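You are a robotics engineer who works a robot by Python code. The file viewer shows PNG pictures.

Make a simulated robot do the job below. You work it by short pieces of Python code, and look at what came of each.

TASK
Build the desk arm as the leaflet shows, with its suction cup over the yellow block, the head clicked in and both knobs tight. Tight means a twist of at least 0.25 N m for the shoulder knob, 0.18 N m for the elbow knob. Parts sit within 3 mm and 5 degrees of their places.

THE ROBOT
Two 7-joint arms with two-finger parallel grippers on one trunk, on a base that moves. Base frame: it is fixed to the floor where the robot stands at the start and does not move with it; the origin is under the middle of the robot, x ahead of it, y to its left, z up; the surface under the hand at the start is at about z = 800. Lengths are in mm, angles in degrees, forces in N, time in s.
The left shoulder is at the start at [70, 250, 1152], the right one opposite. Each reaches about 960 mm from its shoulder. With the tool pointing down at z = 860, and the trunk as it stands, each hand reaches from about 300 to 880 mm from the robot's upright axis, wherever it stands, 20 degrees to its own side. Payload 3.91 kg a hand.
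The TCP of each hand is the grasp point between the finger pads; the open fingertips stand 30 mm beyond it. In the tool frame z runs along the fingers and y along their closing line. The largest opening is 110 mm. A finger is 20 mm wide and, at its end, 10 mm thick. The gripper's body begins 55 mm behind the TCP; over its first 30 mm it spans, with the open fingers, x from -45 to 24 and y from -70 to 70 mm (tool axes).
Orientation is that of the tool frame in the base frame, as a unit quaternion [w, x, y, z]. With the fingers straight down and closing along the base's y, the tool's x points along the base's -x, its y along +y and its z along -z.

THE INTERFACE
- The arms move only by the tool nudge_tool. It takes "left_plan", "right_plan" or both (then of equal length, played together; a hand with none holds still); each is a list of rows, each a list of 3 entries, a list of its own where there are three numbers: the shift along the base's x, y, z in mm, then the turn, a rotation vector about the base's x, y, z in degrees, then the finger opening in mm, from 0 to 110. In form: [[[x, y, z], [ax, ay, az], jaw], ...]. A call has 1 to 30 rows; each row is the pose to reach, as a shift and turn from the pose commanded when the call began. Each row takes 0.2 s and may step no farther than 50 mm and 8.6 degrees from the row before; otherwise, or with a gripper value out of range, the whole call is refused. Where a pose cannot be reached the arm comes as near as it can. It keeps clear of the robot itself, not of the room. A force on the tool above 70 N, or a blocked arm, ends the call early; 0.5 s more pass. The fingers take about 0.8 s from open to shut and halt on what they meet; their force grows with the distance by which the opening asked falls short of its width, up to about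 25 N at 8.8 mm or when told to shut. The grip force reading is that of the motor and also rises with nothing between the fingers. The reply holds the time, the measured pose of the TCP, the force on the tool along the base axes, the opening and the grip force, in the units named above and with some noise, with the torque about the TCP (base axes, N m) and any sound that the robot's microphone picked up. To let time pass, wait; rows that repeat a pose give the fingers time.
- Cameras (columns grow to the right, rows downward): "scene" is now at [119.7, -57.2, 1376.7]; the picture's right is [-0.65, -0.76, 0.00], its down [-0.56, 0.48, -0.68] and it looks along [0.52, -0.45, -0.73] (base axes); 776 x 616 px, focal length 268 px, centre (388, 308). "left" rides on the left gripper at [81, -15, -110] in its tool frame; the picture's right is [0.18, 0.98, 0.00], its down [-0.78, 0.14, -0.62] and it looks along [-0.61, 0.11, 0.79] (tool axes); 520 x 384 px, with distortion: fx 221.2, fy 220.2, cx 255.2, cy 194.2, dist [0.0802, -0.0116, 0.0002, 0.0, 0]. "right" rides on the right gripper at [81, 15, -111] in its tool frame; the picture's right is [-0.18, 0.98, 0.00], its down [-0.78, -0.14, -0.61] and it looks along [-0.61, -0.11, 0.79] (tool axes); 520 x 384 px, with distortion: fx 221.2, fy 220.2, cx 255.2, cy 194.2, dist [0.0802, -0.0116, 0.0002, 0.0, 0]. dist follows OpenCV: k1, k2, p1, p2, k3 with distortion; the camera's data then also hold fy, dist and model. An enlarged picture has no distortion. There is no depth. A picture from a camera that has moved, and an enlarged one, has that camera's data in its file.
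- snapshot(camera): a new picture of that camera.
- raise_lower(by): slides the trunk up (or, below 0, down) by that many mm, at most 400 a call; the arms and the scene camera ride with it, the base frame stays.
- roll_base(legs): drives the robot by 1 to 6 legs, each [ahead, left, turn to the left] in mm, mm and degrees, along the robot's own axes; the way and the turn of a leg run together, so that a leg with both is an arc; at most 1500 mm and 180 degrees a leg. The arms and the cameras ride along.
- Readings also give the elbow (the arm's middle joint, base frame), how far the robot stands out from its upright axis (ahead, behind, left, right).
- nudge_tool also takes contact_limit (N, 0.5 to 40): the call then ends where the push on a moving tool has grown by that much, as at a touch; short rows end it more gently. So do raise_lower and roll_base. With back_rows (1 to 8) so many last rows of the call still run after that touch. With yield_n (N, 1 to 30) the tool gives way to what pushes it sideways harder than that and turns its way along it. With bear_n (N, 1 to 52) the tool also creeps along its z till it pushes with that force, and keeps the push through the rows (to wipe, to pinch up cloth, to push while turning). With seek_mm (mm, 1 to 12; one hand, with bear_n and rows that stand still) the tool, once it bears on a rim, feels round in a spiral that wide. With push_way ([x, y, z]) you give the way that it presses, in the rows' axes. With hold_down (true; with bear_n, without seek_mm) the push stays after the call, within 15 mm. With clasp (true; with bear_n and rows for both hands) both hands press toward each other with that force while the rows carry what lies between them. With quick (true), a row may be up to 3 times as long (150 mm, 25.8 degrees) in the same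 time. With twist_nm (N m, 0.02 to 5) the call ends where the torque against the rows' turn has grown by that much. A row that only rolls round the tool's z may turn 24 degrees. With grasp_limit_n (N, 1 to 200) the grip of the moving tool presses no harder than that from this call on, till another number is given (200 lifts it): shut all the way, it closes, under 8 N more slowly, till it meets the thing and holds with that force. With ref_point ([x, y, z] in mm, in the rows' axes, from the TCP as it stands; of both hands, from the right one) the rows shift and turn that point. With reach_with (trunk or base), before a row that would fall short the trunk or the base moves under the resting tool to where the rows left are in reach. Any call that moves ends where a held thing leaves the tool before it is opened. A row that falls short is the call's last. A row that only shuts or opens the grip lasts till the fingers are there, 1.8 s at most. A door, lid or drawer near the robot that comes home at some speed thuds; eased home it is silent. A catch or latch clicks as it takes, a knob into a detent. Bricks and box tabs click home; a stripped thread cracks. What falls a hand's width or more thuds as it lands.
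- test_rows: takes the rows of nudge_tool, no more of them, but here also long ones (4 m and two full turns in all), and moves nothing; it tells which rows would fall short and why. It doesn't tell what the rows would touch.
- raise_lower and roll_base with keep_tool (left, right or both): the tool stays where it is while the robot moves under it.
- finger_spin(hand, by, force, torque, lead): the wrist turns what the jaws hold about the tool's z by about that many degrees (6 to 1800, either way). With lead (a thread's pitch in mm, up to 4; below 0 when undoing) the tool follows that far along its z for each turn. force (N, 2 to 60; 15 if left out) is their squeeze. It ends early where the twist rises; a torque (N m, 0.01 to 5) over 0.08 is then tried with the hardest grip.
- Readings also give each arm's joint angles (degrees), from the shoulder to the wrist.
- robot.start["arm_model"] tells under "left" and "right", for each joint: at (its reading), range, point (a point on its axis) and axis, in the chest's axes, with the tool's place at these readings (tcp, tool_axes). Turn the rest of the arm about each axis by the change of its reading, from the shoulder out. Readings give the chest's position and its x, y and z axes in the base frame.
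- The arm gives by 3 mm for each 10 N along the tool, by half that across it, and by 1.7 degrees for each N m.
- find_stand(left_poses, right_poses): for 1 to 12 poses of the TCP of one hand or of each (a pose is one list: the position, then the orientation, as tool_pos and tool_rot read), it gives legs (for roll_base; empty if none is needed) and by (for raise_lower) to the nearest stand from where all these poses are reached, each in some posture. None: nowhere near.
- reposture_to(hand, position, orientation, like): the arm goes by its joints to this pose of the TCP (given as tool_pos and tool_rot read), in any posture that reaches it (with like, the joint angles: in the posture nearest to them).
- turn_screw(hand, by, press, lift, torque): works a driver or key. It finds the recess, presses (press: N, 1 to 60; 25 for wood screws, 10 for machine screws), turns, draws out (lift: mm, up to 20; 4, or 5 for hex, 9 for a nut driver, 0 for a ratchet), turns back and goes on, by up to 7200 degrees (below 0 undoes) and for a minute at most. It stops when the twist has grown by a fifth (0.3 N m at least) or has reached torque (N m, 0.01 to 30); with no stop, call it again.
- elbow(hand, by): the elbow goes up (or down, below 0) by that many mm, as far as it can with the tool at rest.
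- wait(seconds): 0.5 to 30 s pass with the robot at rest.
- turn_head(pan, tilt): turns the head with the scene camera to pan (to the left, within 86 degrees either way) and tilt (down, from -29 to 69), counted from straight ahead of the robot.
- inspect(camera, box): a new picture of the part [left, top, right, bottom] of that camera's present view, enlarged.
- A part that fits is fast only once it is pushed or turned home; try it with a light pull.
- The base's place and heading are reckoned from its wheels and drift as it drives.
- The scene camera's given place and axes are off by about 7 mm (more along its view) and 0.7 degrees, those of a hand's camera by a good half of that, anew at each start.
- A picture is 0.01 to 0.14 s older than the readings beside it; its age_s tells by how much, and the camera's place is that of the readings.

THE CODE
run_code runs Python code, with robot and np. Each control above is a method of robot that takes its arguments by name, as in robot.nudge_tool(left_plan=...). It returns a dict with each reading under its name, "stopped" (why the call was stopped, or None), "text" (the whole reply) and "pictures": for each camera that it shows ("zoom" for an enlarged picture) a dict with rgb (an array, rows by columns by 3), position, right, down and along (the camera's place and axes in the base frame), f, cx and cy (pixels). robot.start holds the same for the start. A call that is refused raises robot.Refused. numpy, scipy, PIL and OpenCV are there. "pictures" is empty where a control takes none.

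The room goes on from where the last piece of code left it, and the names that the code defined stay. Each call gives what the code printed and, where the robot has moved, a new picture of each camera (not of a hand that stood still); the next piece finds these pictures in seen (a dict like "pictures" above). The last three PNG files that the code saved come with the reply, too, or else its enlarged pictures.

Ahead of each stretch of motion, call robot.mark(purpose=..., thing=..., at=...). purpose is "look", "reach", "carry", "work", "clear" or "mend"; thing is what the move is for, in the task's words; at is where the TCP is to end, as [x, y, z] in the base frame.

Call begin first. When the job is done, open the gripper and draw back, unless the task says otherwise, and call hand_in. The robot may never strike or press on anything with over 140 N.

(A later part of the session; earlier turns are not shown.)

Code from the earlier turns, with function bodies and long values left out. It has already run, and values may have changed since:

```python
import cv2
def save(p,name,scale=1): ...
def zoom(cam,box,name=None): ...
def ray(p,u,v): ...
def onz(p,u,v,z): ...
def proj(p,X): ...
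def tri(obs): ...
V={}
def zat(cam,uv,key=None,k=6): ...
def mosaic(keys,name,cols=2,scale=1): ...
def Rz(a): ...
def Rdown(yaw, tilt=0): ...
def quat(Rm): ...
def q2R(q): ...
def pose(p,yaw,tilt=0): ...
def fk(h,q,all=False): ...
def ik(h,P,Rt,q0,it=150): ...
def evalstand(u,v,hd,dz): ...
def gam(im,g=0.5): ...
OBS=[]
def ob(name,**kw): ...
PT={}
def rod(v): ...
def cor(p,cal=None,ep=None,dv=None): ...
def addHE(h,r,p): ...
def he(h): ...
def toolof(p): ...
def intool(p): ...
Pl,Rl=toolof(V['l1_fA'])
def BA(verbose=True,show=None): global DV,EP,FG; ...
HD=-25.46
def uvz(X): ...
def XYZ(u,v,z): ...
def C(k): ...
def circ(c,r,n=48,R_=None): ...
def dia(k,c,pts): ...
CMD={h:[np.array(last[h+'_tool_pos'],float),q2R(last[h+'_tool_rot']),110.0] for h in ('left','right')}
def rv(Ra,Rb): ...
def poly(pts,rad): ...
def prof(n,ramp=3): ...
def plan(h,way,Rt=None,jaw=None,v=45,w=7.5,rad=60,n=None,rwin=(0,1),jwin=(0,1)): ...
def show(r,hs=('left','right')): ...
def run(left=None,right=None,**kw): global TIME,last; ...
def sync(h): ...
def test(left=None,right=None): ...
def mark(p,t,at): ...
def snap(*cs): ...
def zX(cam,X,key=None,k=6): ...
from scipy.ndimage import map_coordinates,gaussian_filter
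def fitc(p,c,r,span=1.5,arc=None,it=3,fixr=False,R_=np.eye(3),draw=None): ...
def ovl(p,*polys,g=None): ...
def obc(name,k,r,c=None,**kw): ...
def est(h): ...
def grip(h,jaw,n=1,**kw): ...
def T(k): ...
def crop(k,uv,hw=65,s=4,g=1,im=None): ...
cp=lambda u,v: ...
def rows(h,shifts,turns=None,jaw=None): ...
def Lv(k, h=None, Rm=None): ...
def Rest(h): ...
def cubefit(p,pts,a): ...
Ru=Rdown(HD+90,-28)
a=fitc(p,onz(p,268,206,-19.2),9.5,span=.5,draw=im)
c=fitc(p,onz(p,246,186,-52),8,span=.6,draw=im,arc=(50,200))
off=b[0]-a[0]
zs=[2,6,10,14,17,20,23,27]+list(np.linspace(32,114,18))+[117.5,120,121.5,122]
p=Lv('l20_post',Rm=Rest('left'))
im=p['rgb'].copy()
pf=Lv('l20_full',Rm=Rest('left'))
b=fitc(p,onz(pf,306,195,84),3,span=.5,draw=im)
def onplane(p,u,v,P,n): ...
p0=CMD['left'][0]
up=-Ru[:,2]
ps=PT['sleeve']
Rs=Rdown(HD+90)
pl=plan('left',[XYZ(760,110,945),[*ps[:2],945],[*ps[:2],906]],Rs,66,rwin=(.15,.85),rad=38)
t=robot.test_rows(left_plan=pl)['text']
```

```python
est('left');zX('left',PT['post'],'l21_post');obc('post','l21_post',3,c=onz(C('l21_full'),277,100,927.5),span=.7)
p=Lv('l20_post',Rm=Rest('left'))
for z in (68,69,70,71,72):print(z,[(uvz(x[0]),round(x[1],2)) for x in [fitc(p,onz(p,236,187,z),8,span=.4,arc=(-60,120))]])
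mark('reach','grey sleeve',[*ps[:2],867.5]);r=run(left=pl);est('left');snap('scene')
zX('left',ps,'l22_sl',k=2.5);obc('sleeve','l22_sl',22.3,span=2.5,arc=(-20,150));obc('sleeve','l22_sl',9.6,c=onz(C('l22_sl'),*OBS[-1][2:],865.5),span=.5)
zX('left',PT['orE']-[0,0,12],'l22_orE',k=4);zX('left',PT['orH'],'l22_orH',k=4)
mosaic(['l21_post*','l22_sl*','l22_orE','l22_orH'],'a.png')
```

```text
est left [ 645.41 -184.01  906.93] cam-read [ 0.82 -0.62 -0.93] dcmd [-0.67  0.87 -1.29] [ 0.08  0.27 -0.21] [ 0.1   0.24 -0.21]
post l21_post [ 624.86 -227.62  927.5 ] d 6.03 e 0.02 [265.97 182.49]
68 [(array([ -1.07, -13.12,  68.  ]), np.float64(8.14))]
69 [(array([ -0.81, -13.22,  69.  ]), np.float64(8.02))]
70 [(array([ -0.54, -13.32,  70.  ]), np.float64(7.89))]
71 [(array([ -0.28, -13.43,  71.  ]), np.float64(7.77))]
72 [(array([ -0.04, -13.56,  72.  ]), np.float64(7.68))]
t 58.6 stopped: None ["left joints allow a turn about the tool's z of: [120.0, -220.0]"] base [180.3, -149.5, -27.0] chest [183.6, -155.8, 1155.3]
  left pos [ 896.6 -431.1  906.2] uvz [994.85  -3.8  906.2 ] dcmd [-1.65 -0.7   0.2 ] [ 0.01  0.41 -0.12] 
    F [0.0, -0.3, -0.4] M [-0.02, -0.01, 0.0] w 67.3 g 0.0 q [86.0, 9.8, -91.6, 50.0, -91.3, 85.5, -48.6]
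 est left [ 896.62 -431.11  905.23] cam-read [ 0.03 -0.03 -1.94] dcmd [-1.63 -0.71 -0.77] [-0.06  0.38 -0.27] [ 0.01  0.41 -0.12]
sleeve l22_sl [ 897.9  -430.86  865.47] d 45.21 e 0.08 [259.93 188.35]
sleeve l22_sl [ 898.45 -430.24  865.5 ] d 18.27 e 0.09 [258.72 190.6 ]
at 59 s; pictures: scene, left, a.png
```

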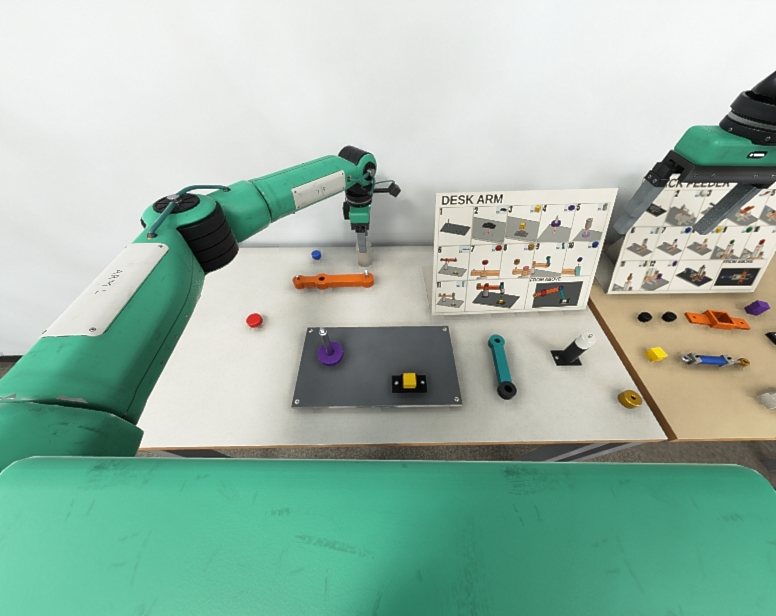

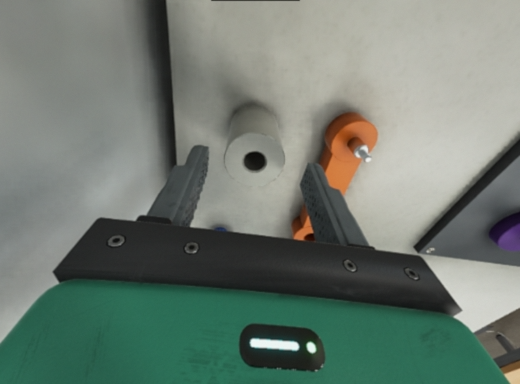

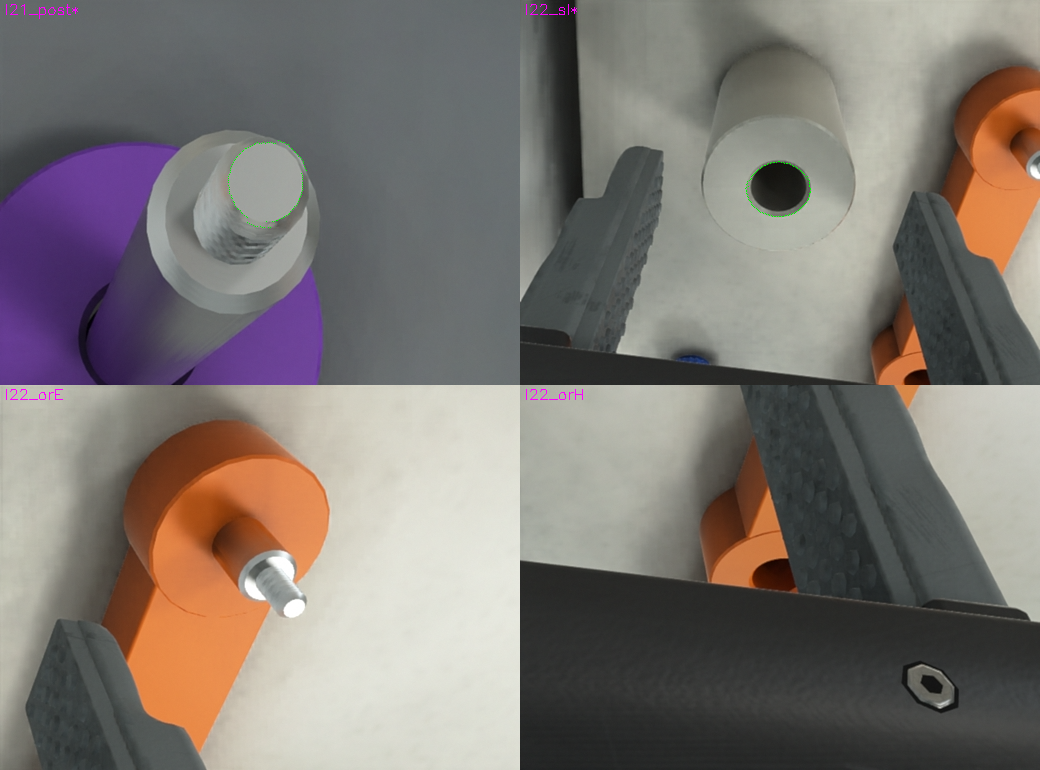

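```python
OBS.pop();ob('sleeve',l22_sl=(259,190));ob('orE',l22_orE=(294,222.5))
BA(False,['pin1','pin2','post','sleeve','blue','red','orH','orE','orT']);print(DV[('left',22)])
def upd(h,P,Rm,g=.6,gr=.5):
    CMD[h][0]=CMD[h][0]+g*(P-CMD[h][0]);CMD[h][1]=rod(np.radians(gr*rv(CMD[h][1],Rm)))@CMD[h][1]
upd('left',*est('left'),.7,.9)
ps=PT['sleeve'];r=run(left=plan('left',[[*ps[:2],867.5]],Rs,v=14))
if not r['stopped']:
    grip('left',0,2);upd('left',*est('left'));zX('left',ps-[0,0,15],'l24_sl',k=2.5)
    p=Lv('l24_sl',Rm=Rest('left'));im=p['rgb'].copy();c=fitc(p,ps-CMD['left'][0]-[0,0,.7],22.5,span=1.5,draw=im);print(uvz(c[0]),c[1:])
    d=fitc(p,c[0]-[0,0,63.5],22.5,span=1.5,draw=im,arc=(175,300),fixr=True);print(uvz(d[0]),d[1:]);save(im,'a.png',2)
```

```text
scene [  1.69  -1.58 -11.05   0.21  -0.15  -0.44] [0.92 1.   0.77 0.09 0.08 0.07]
left [-1.2  -1.05  2.72  0.39 -0.06  0.24] [0.27 0.34 0.52 0.09 0.08 0.06]
right [ 1.55 -2.14  0.15  0.18 -0.03  0.04] [0.3  0.42 0.59 0.11 0.09 0.07]
ep [ 2.28 -1.92  0.59] fg [ 9.81  0.86 29.9 ] [0.09 0.17 0.37] cost 46.08221176063346
rms 0.4549107229264152 [(('red', 's1_left'), [-2.4, -1.1])] finger [ 0.  -0.   0.2  1.8 -2.   0.2 -0.2  1.2  0.6  0.6 -1.  -0.  -0.4  0.2 -0.  -1.2 -0.6 -1.   0.6 -0.6  0.8 -0.8]
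blue [ 983.75 -301.34  819.6 ] uv 1017.8 150.8 [0.95 0.43 1.07]
orE [ 813.04 -401.88  853.58] uv 906.8 -13.3 [0.43 0.33 0.64]
orH [ 864.45 -282.85  823.59] uv 902.1 116.2 [0.54 0.34 0.73]
orT [ 892.16 -222.54  838.57] uv 901.2 182.6 [0.59 0.39 0.76]
pin1 [ 492.05 -332.21  823.62] uv 587.1 -88.4 [0.33 0.32 0.49]
pin2 [ 467.91 -382.68  823.65] uv 587.0 -144.4 [0.32 0.33 0.53]
post [ 625.04 -227.36  928.05] uv 662.1 63.4 [0.31 0.3  0.62]
red [807.68 -81.7  819.79] uv 764.4 273.4 [0.47 0.42 0.7 ]
sleeve [ 898.33 -430.52  865.57] uv 996.2 -2.5 [0.45 0.37 0.65]
[-0.09 -0.18  0.2   0.01 -0.01 -0.02]
 est left [ 896.62 -431.11  905.23] cam-read [ 0.03 -0.03 -1.94] dcmd [-1.63 -0.71 -0.77] [-0.06  0.38 -0.27] [ 0.01  0.41 -0.12]
t 60.3 stopped: None ["left joints allow a turn about the tool's z of: [120.0, -220.0]"] base [180.4, -149.5, -27.0] chest [183.7, -155.8, 1155.3]
  left pos [ 899.1 -427.4  866.8] uvz [995.52   0.61 866.8 ] dcmd [ 0.78  3.12 -0.7 ] [ 0.09 -0.35 -0.12] 
    F [-0.8, -0.3, 0.1] M [0.0, -0.03, -0.02] w 67.3 g 0.1 q [83.3, 9.4, -92.8, 48.7, -92.9, 82.5, -49.2]
t 61.1 stopped: None ["left joints allow a turn about the tool's z of: [120.0, -220.0]"] base [180.4, -149.5, -27.0] chest [183.5, -155.7, 1155.4]
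  left pos [ 898.3 -427.9  867. ] uvz [995.01  -0.18 867.  ] dcmd [-0.02  2.62 -0.5 ] [ 0.34 -0.33  0.3 ] 
    F [-1.5, 1.0, -0.2] M [-0.03, 0.01, -0.05] w 44.7 g 25.1 q [83.3, 9.1, -92.8, 48.2, -92.9, 82.7, -49.0]
 est left [ 898.76 -428.17  866.3 ] cam-read [ 0.91 -0.54 -1.4 ] dcmd [ 0.43  2.35 -1.2 ] [ 0.37 -0.29  0.17] [ 0.34 -0.33  0.3 ]
[-0.11 -1.33 -1.91] (np.float64(23.079969495499242), np.float64(0.13160409881023227))
[  0.1   -2.46 -65.41] (22.5, np.float64(0.20712147014131688))
at 61 s; pictures: scene, left, a.png
```

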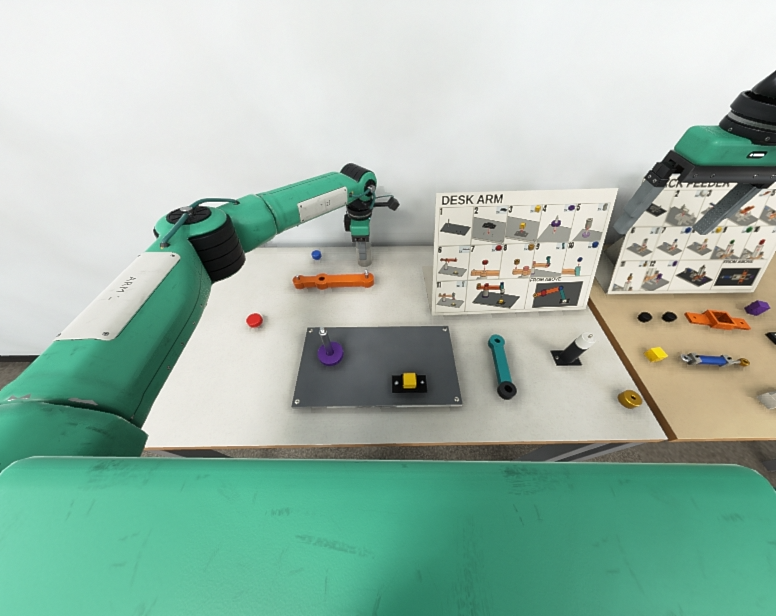

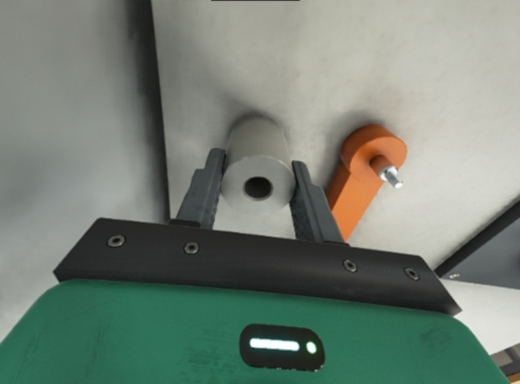

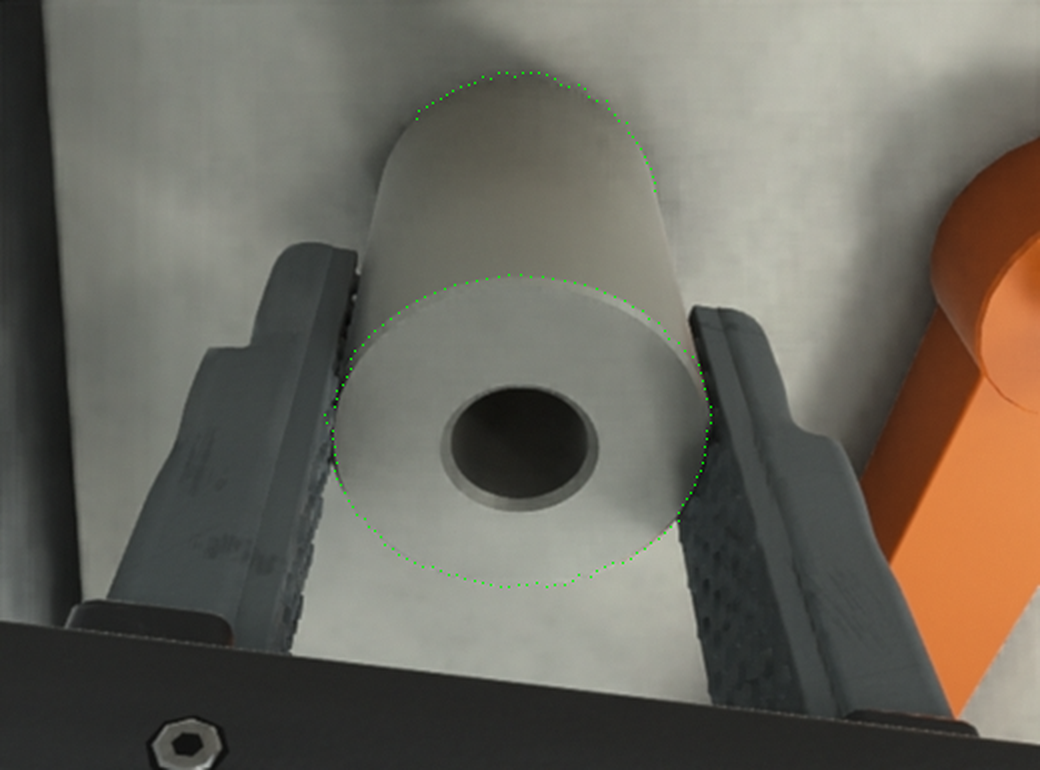

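```python
p0=CMD['left'][0];po=PT['post'];hv=np.r_[po[:2],1000]+XYZ(0,1.7,0)
pl=plan('left',[p0+XYZ(-4,0,105),hv+XYZ(22,-4,32),hv],rad=50)
t=robot.test_rows(left_plan=pl+rows('left',[hv-p0+[0,0,-z] for z in (60,112)]))['text'];print(t,len(pl))
def cyl_edges(p,c,r,z0,z1,span=2.5,draw=None,sides=(-1,1)):
    # sideways offset of an upright cylinder's silhouette edges, as seen from p
    im=gaussian_filter(np.sqrt(p['rgb'].astype(float)),(1,1,0));o=np.array(p['position']);d=np.r_[(np.array(c)-o)[:2],0];D=np.linalg.norm(d);d/=D;n=np.array([-d[1],d[0],0]);out=[]
    for sg in sides:
        s=np.linspace(-span,span,81);zs=np.linspace(z0,z1,20);rr=r/np.sqrt(1-(r/D)**2)
        P=np.r_[c[:2],0]+zs[:,None,None]*np.array([0,0,1.])+(sg*rr+s)[None,:,None]*n;uv=proj(p,P)-.5
        I=np.stack([map_coordinates(im[...,k],[uv[...,1],uv[...,0]],order=1,mode='nearest') for k in range(3)],-1)
        G=np.linalg.norm(np.gradient(I,axis=1),axis=2).mean(0);i=G.argmax();out.append(s[i])
        if draw is not None:
            for u,v in uv[:,i]:cv2.circle(draw,(int(round(u)),int(round(v))),0,(0,255,0),1)
    return np.array(out),uvz(n)[:2]
if t.startswith('every'):
    mark('carry','grey sleeve onto the post',[*hv[:2],890.5]);r=run(left=pl);P,Rm=est('left');snap('scene')
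    zX('left',po+[0,0,15],'l25_sl',k=2.2);zX('scene',po+[0,0,0],'s25_post')
    p=Lv('l25_sl',Rm=Rest('left'));im=p['rgb'].copy();c=fitc(p,XYZ(0,-1.3,-1.9),23,span=1,draw=im);print(uvz(c[0]),c[1:])
    d=fitc(p,c[0]-[0,0,63.5],23,span=1.5,draw=im,arc=(175,300),fixr=True);print(uvz(d[0]),d[1:])
    e=fitc(p,np.r_[po[:2],823.5]-P,29,span=3,draw=im,arc=(160,330));print('ring',uvz(e[0]),e[1:])
    print('post hand',uvz(po-P),cyl_edges(p,po-P,8,826-P[2],845-P[2],draw=im));save(im,'a.png',2)
    q=C('s25_post');im=q['rgb'].copy();print('post',cyl_edges(q,po,8,850,890,draw=im),'sleeve',cyl_edges(q,po,23,937,955,span=3.5,draw=im),cyl_edges(q,po,23,975,995,span=3.5,draw=im));save(im,'b.png')
```

```text
every row is in reach 13
t 64.1 stopped: None ["left joints allow a turn about the tool's z of: [170.0, -170.0]"] base [180.4, -149.5, -27.0] chest [183.7, -153.3, 1152.9]
  left pos [ 627.6 -225.  1000. ] uvz [ 663.37   66.64 1000.  ] dcmd [1.83 0.82 0.  ] [ 0.16 -0.17  0.18] 
    F [0.3, -0.6, -1.9] M [-0.03, 0.02, 0.0] w 44.7 g 25.2 q [95.4, 41.9, -89.1, 127.3, -84.4, 91.5, -2.9]
 est left [ 628.06 -224.99 1000.43] cam-read [0.92 0.02 0.87] dcmd [2.29 0.83 0.43] [ 0.26 -0.08  0.11] [ 0.16 -0.17  0.18]
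[-0.11 -1.41 -1.9 ] (np.float64(23.063537796627944), np.float64(0.07362628928408554))
[  0.03  -1.85 -65.4 ] (23, np.float64(0.03144889209315238))
ring [  -1.69   -2.25 -176.93] (np.float64(29.33705829598042), np.float64(0.1437168204197956))
post hand [ -1.71  -3.44 -72.38] (array([-1.  ,  1.06]), array([-0.98, -0.22]))
post (array([0.25, 0.12]), array([-0.39,  0.92])) sleeve (array([0.79, 2.19]), array([-0.39,  0.92])) (array([0.79, 3.5 ]), array([-0.39,  0.92]))
at 64 s; pictures: scene, left, a.png, b.png
```

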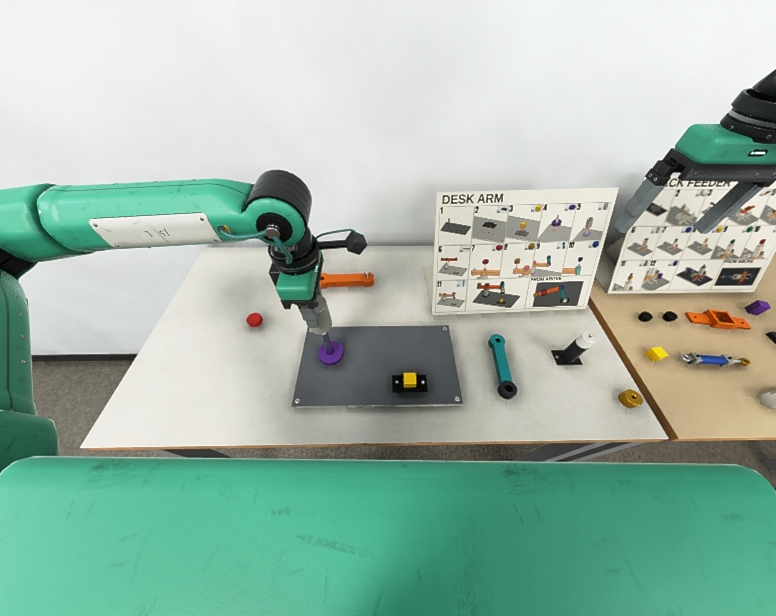

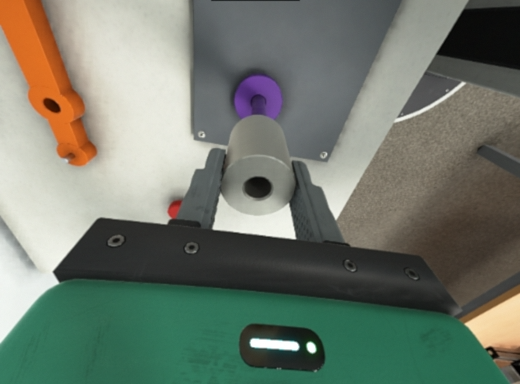

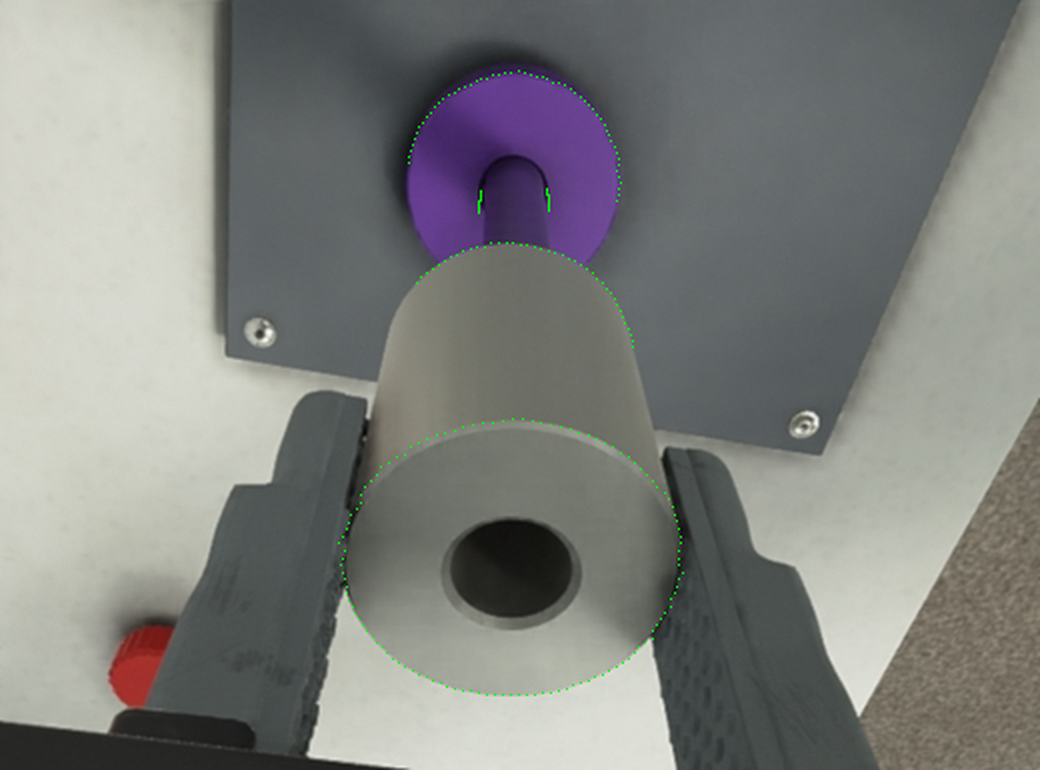

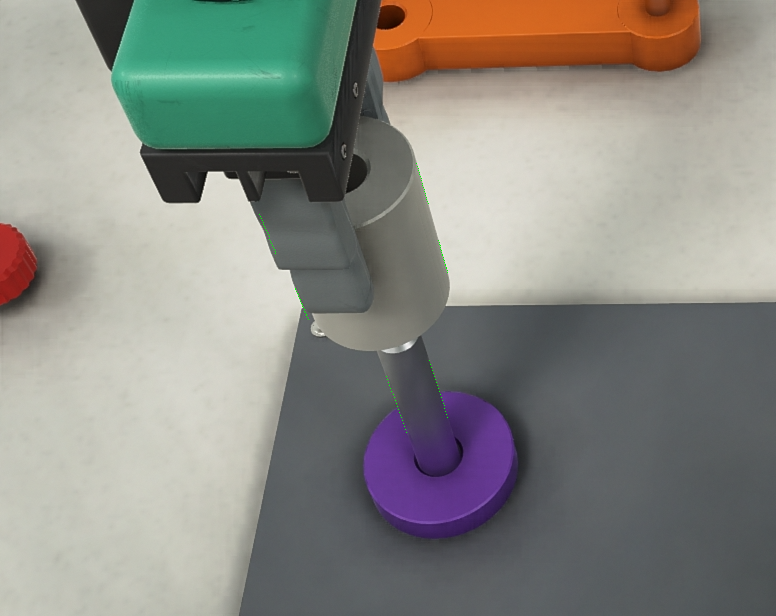

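```python
ob('sFL',l25_sl=(130,166.5));ob('sNL',l25_sl=(402.3,212.5))
zX('left',PT['orH']*.5+PT['orT']*.5,'l25_or',k=4)
off=XYZ(-1.7,-1.3,0)
zs=[2,6,10,14,17,20,23,27]+list(np.linspace(32,104,16))+[107.5,110,111.5,112]
r=run(left=rows('left',[off+[0,0,-z] for z in zs]),contact_limit=14);est('left');snap('scene')
zX('scene',PT['post']-[0,0,60],'s26_post');save(V['s26_post'],'a.png');save(V['l25_or'],'b.png',2)
```

```text
t 70.4 stopped: stopped in row 28 (left hand): the force on the tool changed by as much as was asked; the commanded pose now lies on the row's line, as far along as the tool got ["left joints allow a turn about the tool's z of: [170.0, -180.0]", "stopped in row 28 (left hand): the force on the tool changed by as much as was asked; the commanded pose now lies on the row's line, as far along as the tool got"] base [180.3, -149.5, -27.0] chest [183.7, -153.0, 1153.3]
  left pos [ 625.6 -225.6  892.7] uvz [661.83  65.24 892.7 ] dcmd [1.92 0.67 4.7 ] [ 0.16 -0.17  0.18] 
    F [1.4, 2.4, 0.2] M [-0.01, -0.02, 0.01] w 44.7 g 25.2 q [85.2, 41.3, -96.8, 126.8, -99.3, 84.5, -2.2]
 est left [ 625.54 -226.14  892.46] cam-read [-0.11 -1.09 -0.48] dcmd [-0.06 -0.54 -0.24] [-0.16  0.09 -0.1 ] [0. 0. 0.]
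at 70 s; pictures: scene, left, a.png, b.png
```

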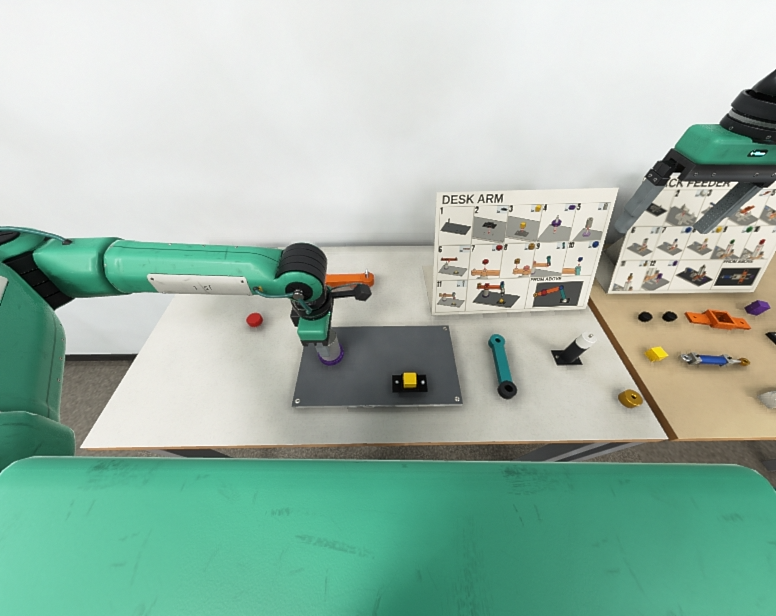

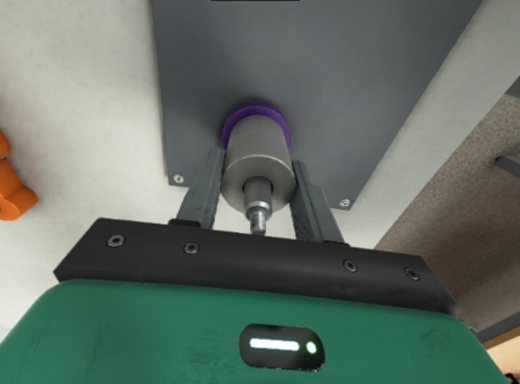

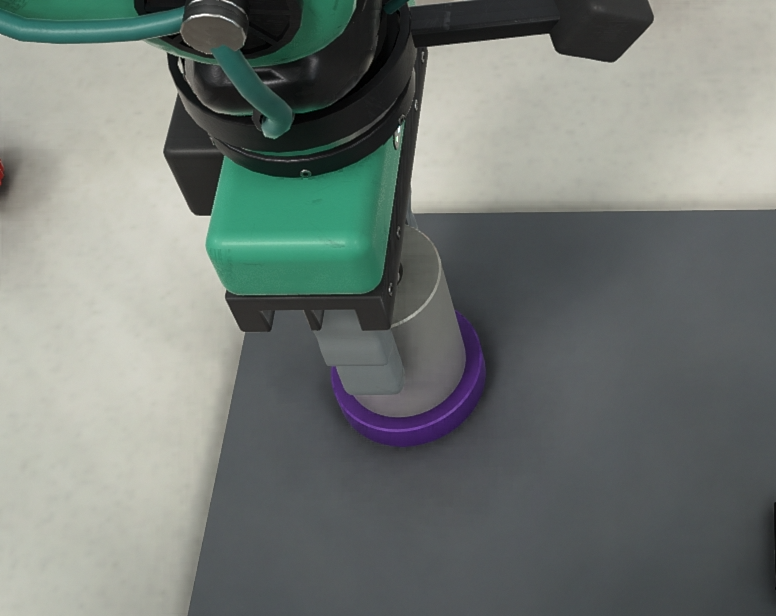

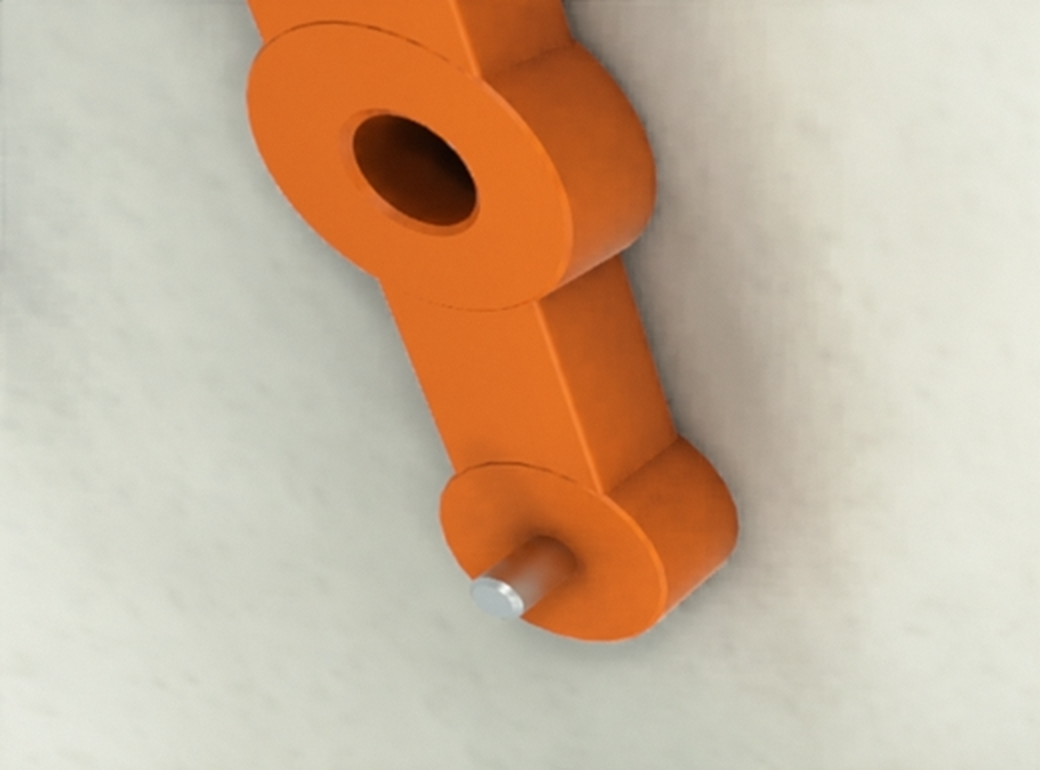

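```python
ob('orH',l25_or=(205,86));ob('orT',l25_or=(247,300.5))
p0=CMD['left'][0]
mark('clear','grey sleeve',p0+[0,0,75])
r=run(left=rows('left',[[0,0,z] for z in (0,10,32,58,75)],jaw=60));upd('left',*est('left'))
zX('left',PT['post']-[0,0,25],'l27_post',k=3)
d=uvz(PT['orE']-PT['orT']);oa=np.degrees(np.arctan2(d[0],-d[1]));print(oa)
Rg=Rdown(HD+90+oa);og=PT['orH']+Rg@[36,0,0];og[2]=835
pl=plan('left',[XYZ(730,68,972),og+[0,0,85],og+[0,0,32]],Rg,48,rad=50)
t=robot.test_rows(left_plan=pl)['text'];print(t,len(pl))
if t.startswith('every'):
    mark('reach','orange upper arm',og);r=run(left=pl);P,Rm=est('left');snap('scene')
    zX('left',PT['orH'],'l28_orH',k=4);zX('left',PT['orE']-[0,0,12],'l28_orE',k=4);zX('scene',PT['post']-[0,0,60],'s28_post')
    obc('orH','l28_orH',9.6,span=1.0)
    mosaic(['l28_orH*','l28_orE','l27_post'],'a.png');save(V['s28_post'],'b.png')
```

```text
t 72.6 stopped: None ["left joints allow a turn about the tool's z of: [170.0, -170.0]"] base [180.4, -149.5, -27.0] chest [183.5, -153.3, 1153.4]
  left pos [ 625.5 -226.1  967.1] uvz [661.95  64.75 967.1 ] dcmd [-0.1 -0.5 -0.6] [0. 0. 0.] 
    F [0.4, -0.3, -0.4] M [0.03, 0.02, -0.01] w 59.7 g 0.0 q [91.4, 41.6, -90.6, 127.9, -89.2, 90.0, -2.2]
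 est left [ 625.21 -226.73  966.91] cam-read [-0.57 -1.25 -0.38] dcmd [-0.39 -1.13 -0.79] [-0.01  0.1  -0.01] [0. 0. 0.]
1.6567863294865754
every row is in reach 10
t 75.2 stopped: None ["left joints allow a turn about the tool's z of: [130.0, -210.0]"] base [180.4, -149.5, -27.0] chest [184.0, -153.9, 1151.4]
  left pos [ 847.  -314.6  866.8] uvz [899.98  80.06 866.8 ] dcmd [-2.92  1.19 -0.2 ] [-0.25 -0.03 -0.02] 
    F [0.0, 0.4, -0.2] M [0.0, 0.03, 0.04] w 47.6 g 0.1 q [84.0, 30.1, -94.5, 81.6, -94.1, 81.4, -35.0]
 est left [ 848.15 -314.09  866.93] cam-read [2.29 1.02 0.26] dcmd [-1.77  1.69 -0.07] [-0.19  0.11  0.05] [-0.25 -0.03 -0.02]
orH l28_orH [ 865.17 -282.29  823.59] d 16.78 e 0.08 [256.38 194.27]
at 75 s; pictures: scene, left, a.png, b.png
```

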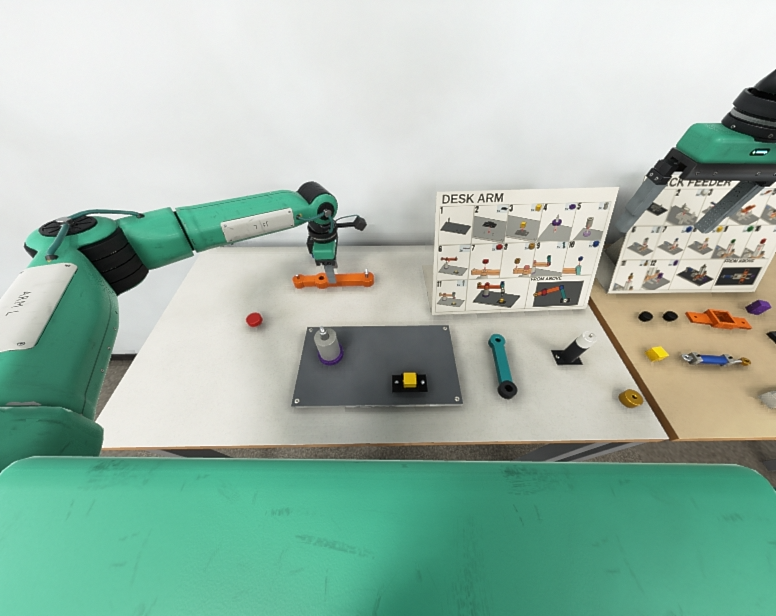

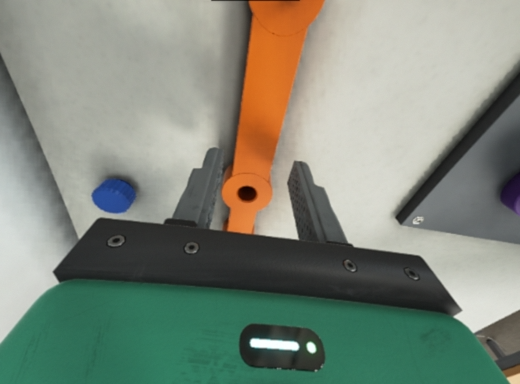

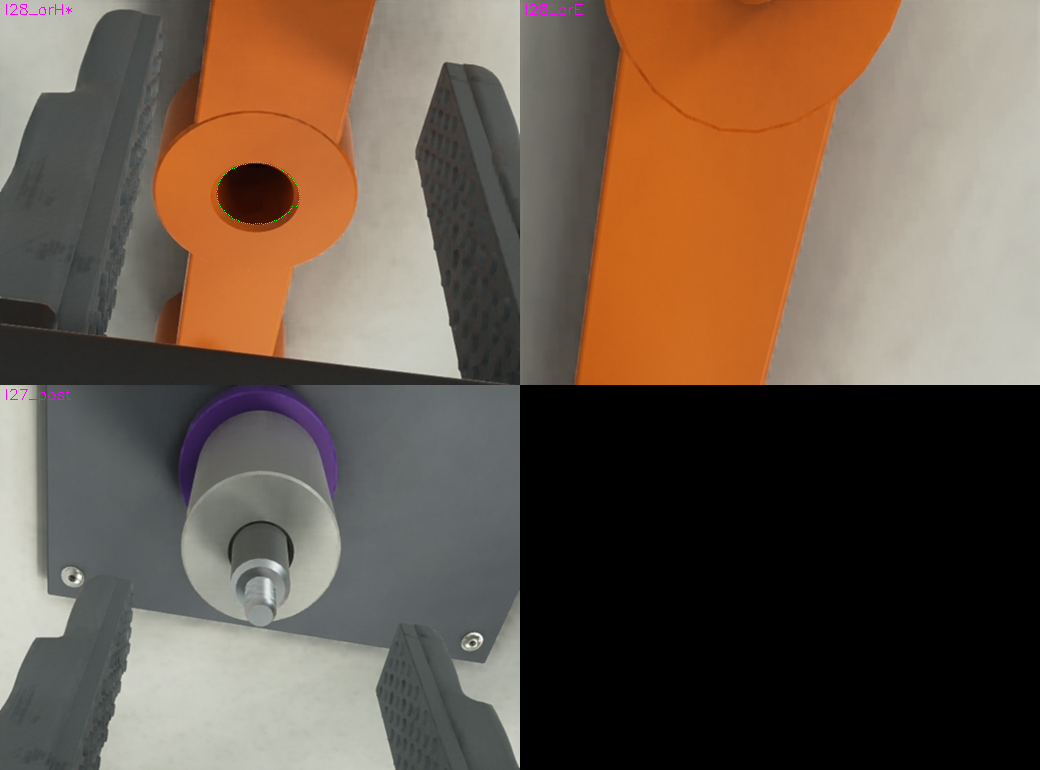

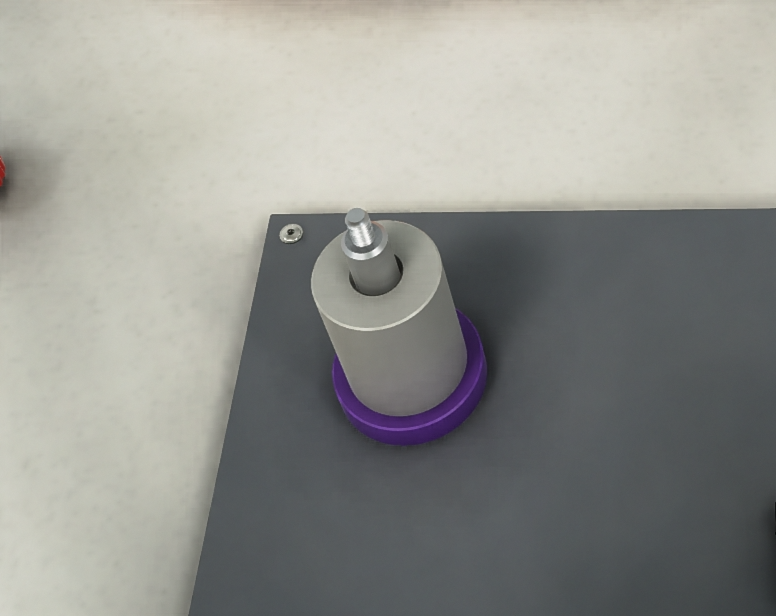

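```python
OBS.pop();ob('orH',l28_orH=(255.5,197));ob('post',l27_post=(261,231.5),s28_post=(356,215.5));ob('sFL',l27_post=(72.5,193.5),s28_post=(290.5,232.5));ob('sNL',l27_post=(472,258))
zX('left',PT['blue'],'l28_blue',k=4);obc('blue','l28_blue',14.7,span=1.5)
BA(False,['pin1','pin2','post','blue','red','orH','orE','orT','tealA','tealB','head','brass','sFL','sFR','sNL','sNR']);print(DV[('left',28)])
Hm=cv2.getPerspectiveTransform(np.float32([(614-520,918-770),(928-520,843-770),(957-520,990-770),(625-520,1063-770)]),np.float32([uvz(PT[k])[:2] for k in ('sNR','sNL','sFL','sFR')]))
print('leaflet',cv2.perspectiveTransform(np.float32([[(885-520,944-770),(767-520,999-770),(706-520,923-770),(947-520,917-770)]]),Hm))
p=Lv('l28_orH',Rm=Rest('left'));hh=onz(p,255.5,197,823.5-867);print(uvz(hh))
CMD['left'][0]=CMD['left'][0]+0.7*(PT['orH']-hh-CMD['left'][0])
og=PT['orH']+Rg@[36,0,0];og[2]=836
r=run(left=plan('left',[og],Rg,v=12))
if not r['stopped']:
    grip('left',0,2);upd('left',*est('left'),.4,.3);zX('left',PT['orH'],'l30_orH',k=4)
    p=Lv('l30_orH',Rm=Rest('left'));im=p['rgb'].copy();c=fitc(p,PT['orH']-CMD['left'][0]-[0,0,.5],21.5,span=2,draw=im,arc=(150,340));print(uvz(c[0]),c[1:]);save(im,'a.png',2)
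```

```text
blue l28_blue [ 984.42 -299.6   819.6 ] d 29.98 e 0.24 [255.16 196.76]
scene [  1.99  -1.52 -11.27   0.22  -0.17  -0.45] [0.88 0.97 0.75 0.08 0.08 0.07]
left [-1.24 -1.05  2.5   0.38 -0.04  0.24] [0.25 0.32 0.5  0.08 0.08 0.05]
right [ 1.53 -2.18 -0.03  0.16 -0.02  0.03] [0.3  0.41 0.57 0.11 0.09 0.07]
ep [ 2.1  -2.04  0.6 ] fg [ 9.82  0.92 29.89] [0.09 0.17 0.37] cost 51.33943475293896
rms 0.4557100606940331 [(('red', 's1_left'), [-2.4, -1.2])] finger [ 0.2 -0.2  0.4  1.8 -2.2  0.2 -0.6  1.2  0.6  0.6 -1.  -0.  -0.2  0.2 -0.  -1.2 -0.8 -1.   0.8 -0.6  0.8 -0.8]
blue [ 983.24 -301.1   820.22] uv 1017.2 150.8 [0.82 0.42 0.91]
brass [ 244.39 -765.44  821.18] uv 549.7 -586.0 [0.62 2.18 2.11]
head [ 375.7  -729.56  904.02] uv 652.8 -497.2 [0.49 0.66 0.97]
orE [ 813.04 -401.79  853.76] uv 906.8 -13.3 [0.41 0.32 0.62]
orH [ 864.79 -282.77  823.56] uv 902.4 116.4 [0.42 0.32 0.64]
orT [ 892.14 -222.28  838.81] uv 901.1 182.8 [0.52 0.37 0.71]
pin1 [ 492.   -332.25  823.68] uv 587.0 -88.5 [0.32 0.31 0.48]
pin2 [ 467.86 -382.73  823.72] uv 587.0 -144.4 [0.31 0.32 0.52]
post [ 625.09 -227.34  928.04] uv 662.1 63.5 [0.28 0.28 0.57]
red [807.57 -81.56 820.04] uv 764.2 273.5 [0.44 0.41 0.68]
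sFL [ 713.52 -203.66  812.86] uv 731.8 122.8 [0.33 0.3  0.54]
sFR [ 568.12 -509.43  812.91] uv 731.9 -215.7 [0.39 0.38 0.57]
sNL [ 552.37 -127.09  812.87] uv 553.4 122.7 [0.37 0.36 0.57]
sNR [ 407.05 -432.62  812.94] uv 553.5 -215.6 [0.35 0.41 0.59]
tealA [ 480.06 -601.9   819.57] uv 692.2 -337.1 [0.44 0.47 0.83]
tealB [ 375.35 -542.29  820.55] uv 572.0 -328.3 [0.41 0.62 1.1 ]
[ 0.32 -0.82 -0.46  0.05 -0.    0.01]
leaflet [[[ 661.63   62.09]
  [ 694.46  -63.23]
  [ 587.06 -116.85]
  [ 646.73  127.01]]]
[  0.98  35.9  -43.5 ]
t 76.4 stopped: None ["left joints allow a turn about the tool's z of: [130.0, -210.0]"] base [180.4, -149.5, -27.0] chest [184.1, -153.9, 1151.4]
  left pos [ 850.1 -317.2  836.4] uvz [903.9   79.05 836.4 ] dcmd [-0.16 -1.49  0.4 ] [-0.25 -0.03 -0.02] 
    F [0.3, 0.0, 0.8] M [0.0, 0.0, -0.03] w 47.6 g 0.1 q [81.7, 29.2, -95.3, 79.6, -95.6, 79.1, -35.7]
t 77.1 stopped: None ["left joints allow a turn about the tool's z of: [130.0, -210.0]"] base [180.4, -149.5, -27.0] chest [184.1, -153.9, 1151.4]
  left pos [ 850.3 -317.   836.4] uvz [904.    79.31 836.4 ] dcmd [ 0.04 -1.29  0.4 ] [-0.25 -0.03 -0.02] 
    F [-0.1, -0.3, 0.7] M [-0.05, -0.01, -0.01] w 29.6 g 25.0 q [81.7, 29.2, -95.3, 79.6, -95.6, 79.1, -35.7]
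 est left [ 850.49 -316.54  836.73] cam-read [0.38 0.91 0.66] dcmd [ 0.24 -0.84  0.73] [-0.13  0.11 -0.01] [-0.25 -0.03 -0.02]
[ -1.62  36.83 -13.23] (np.float64(21.367032277328363), np.float64(0.2047577731447916))
at 77 s; pictures: scene, left, a.png
```

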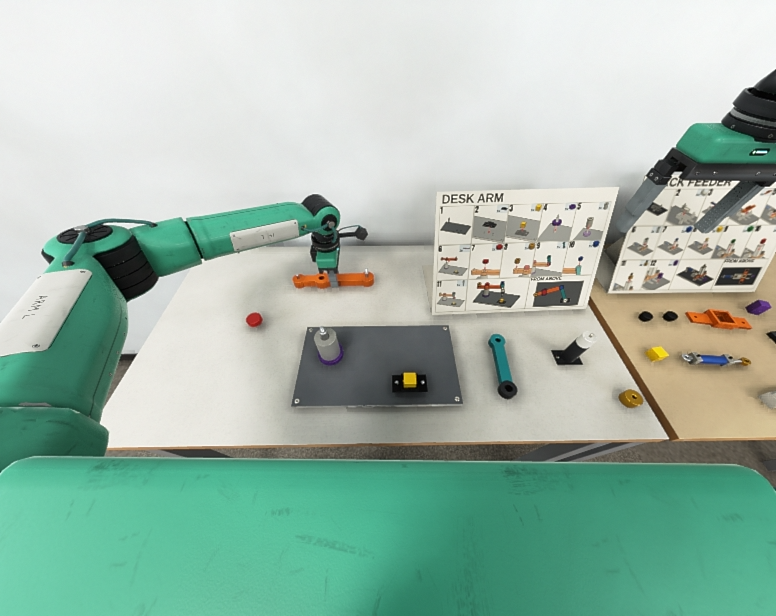

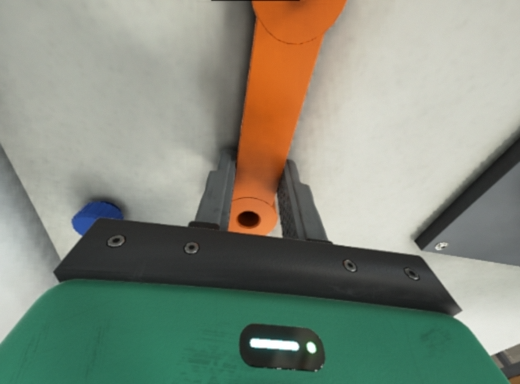

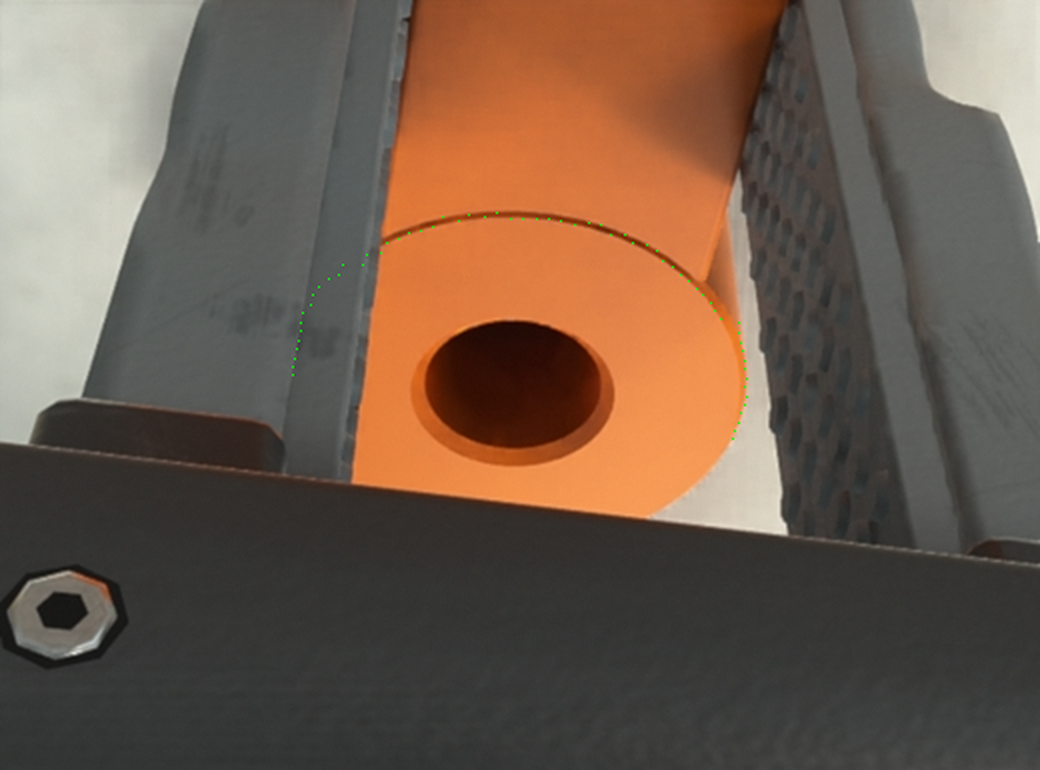

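```python
p=T('l30_orH');ht=fitc(p,onz(p,256.3,196,13),9.6,span=.4)[0];print(ht,onz(p,256.3,196,13))
OA=14.33;Ro_=Rdown(HD+90+OA);po=PT['post'];hv=np.r_[(po-Ro_@ht)[:2],969.5];p0=CMD['left'][0]
pl=plan('left',[p0+XYZ(-4,0,80),hv+XYZ(50,0,28),hv+[0,0,22],hv],Ro_,rad=50,rwin=(.15,.9))
t=robot.test_rows(left_plan=pl)['text'];print(t,len(pl))
if t.startswith('every'):
    mark('carry','orange upper arm onto the post',[*hv[:2],927]);r=run(left=pl);P,Rm=est('left');snap('scene')
    zX('left',po+[0,0,-15],'l31_or',k=2.5);zX('scene',po+XYZ(5,-25,0),'s31_post');zX('left',PT['sFL'],'l31_fl');zX('left',PT['sNL'],'l31_nl');zX('left',PT['pin1'],'l31_pin1')
    mosaic(['l31_or','l31_fl','l31_nl','l31_pin1'],'a.png');save(V['s31_post'],'b.png')
```

```text
[-37.41   0.02  13.  ] [-36.84  -0.08  13.  ]
every row is in reach 11
t 79.7 stopped: None ["left joints allow a turn about the tool's z of: [180.0, -160.0]"] base [180.4, -149.5, -27.0] chest [184.0, -153.7, 1151.2]
  left pos [ 617.2 -263.   968.6] uvz [670.32  27.86 968.6 ] dcmd [-0.68  1.05 -0.9 ] [-0.06  0.25 -0.32] 
    F [-0.1, 0.4, -0.9] M [0.0, 0.0, -0.02] w 29.6 g 25.5 q [91.8, 35.9, -90.5, 124.3, -88.4, 89.4, 13.8]
 est left [ 616.56 -263.01  968.54] cam-read [-1.27 -0.02 -0.13] dcmd [-1.32  1.04 -0.96] [ 0.    0.46 -0.34] [-0.06  0.25 -0.32]
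at 80 s; pictures: scene, left, a.png, b.png
```

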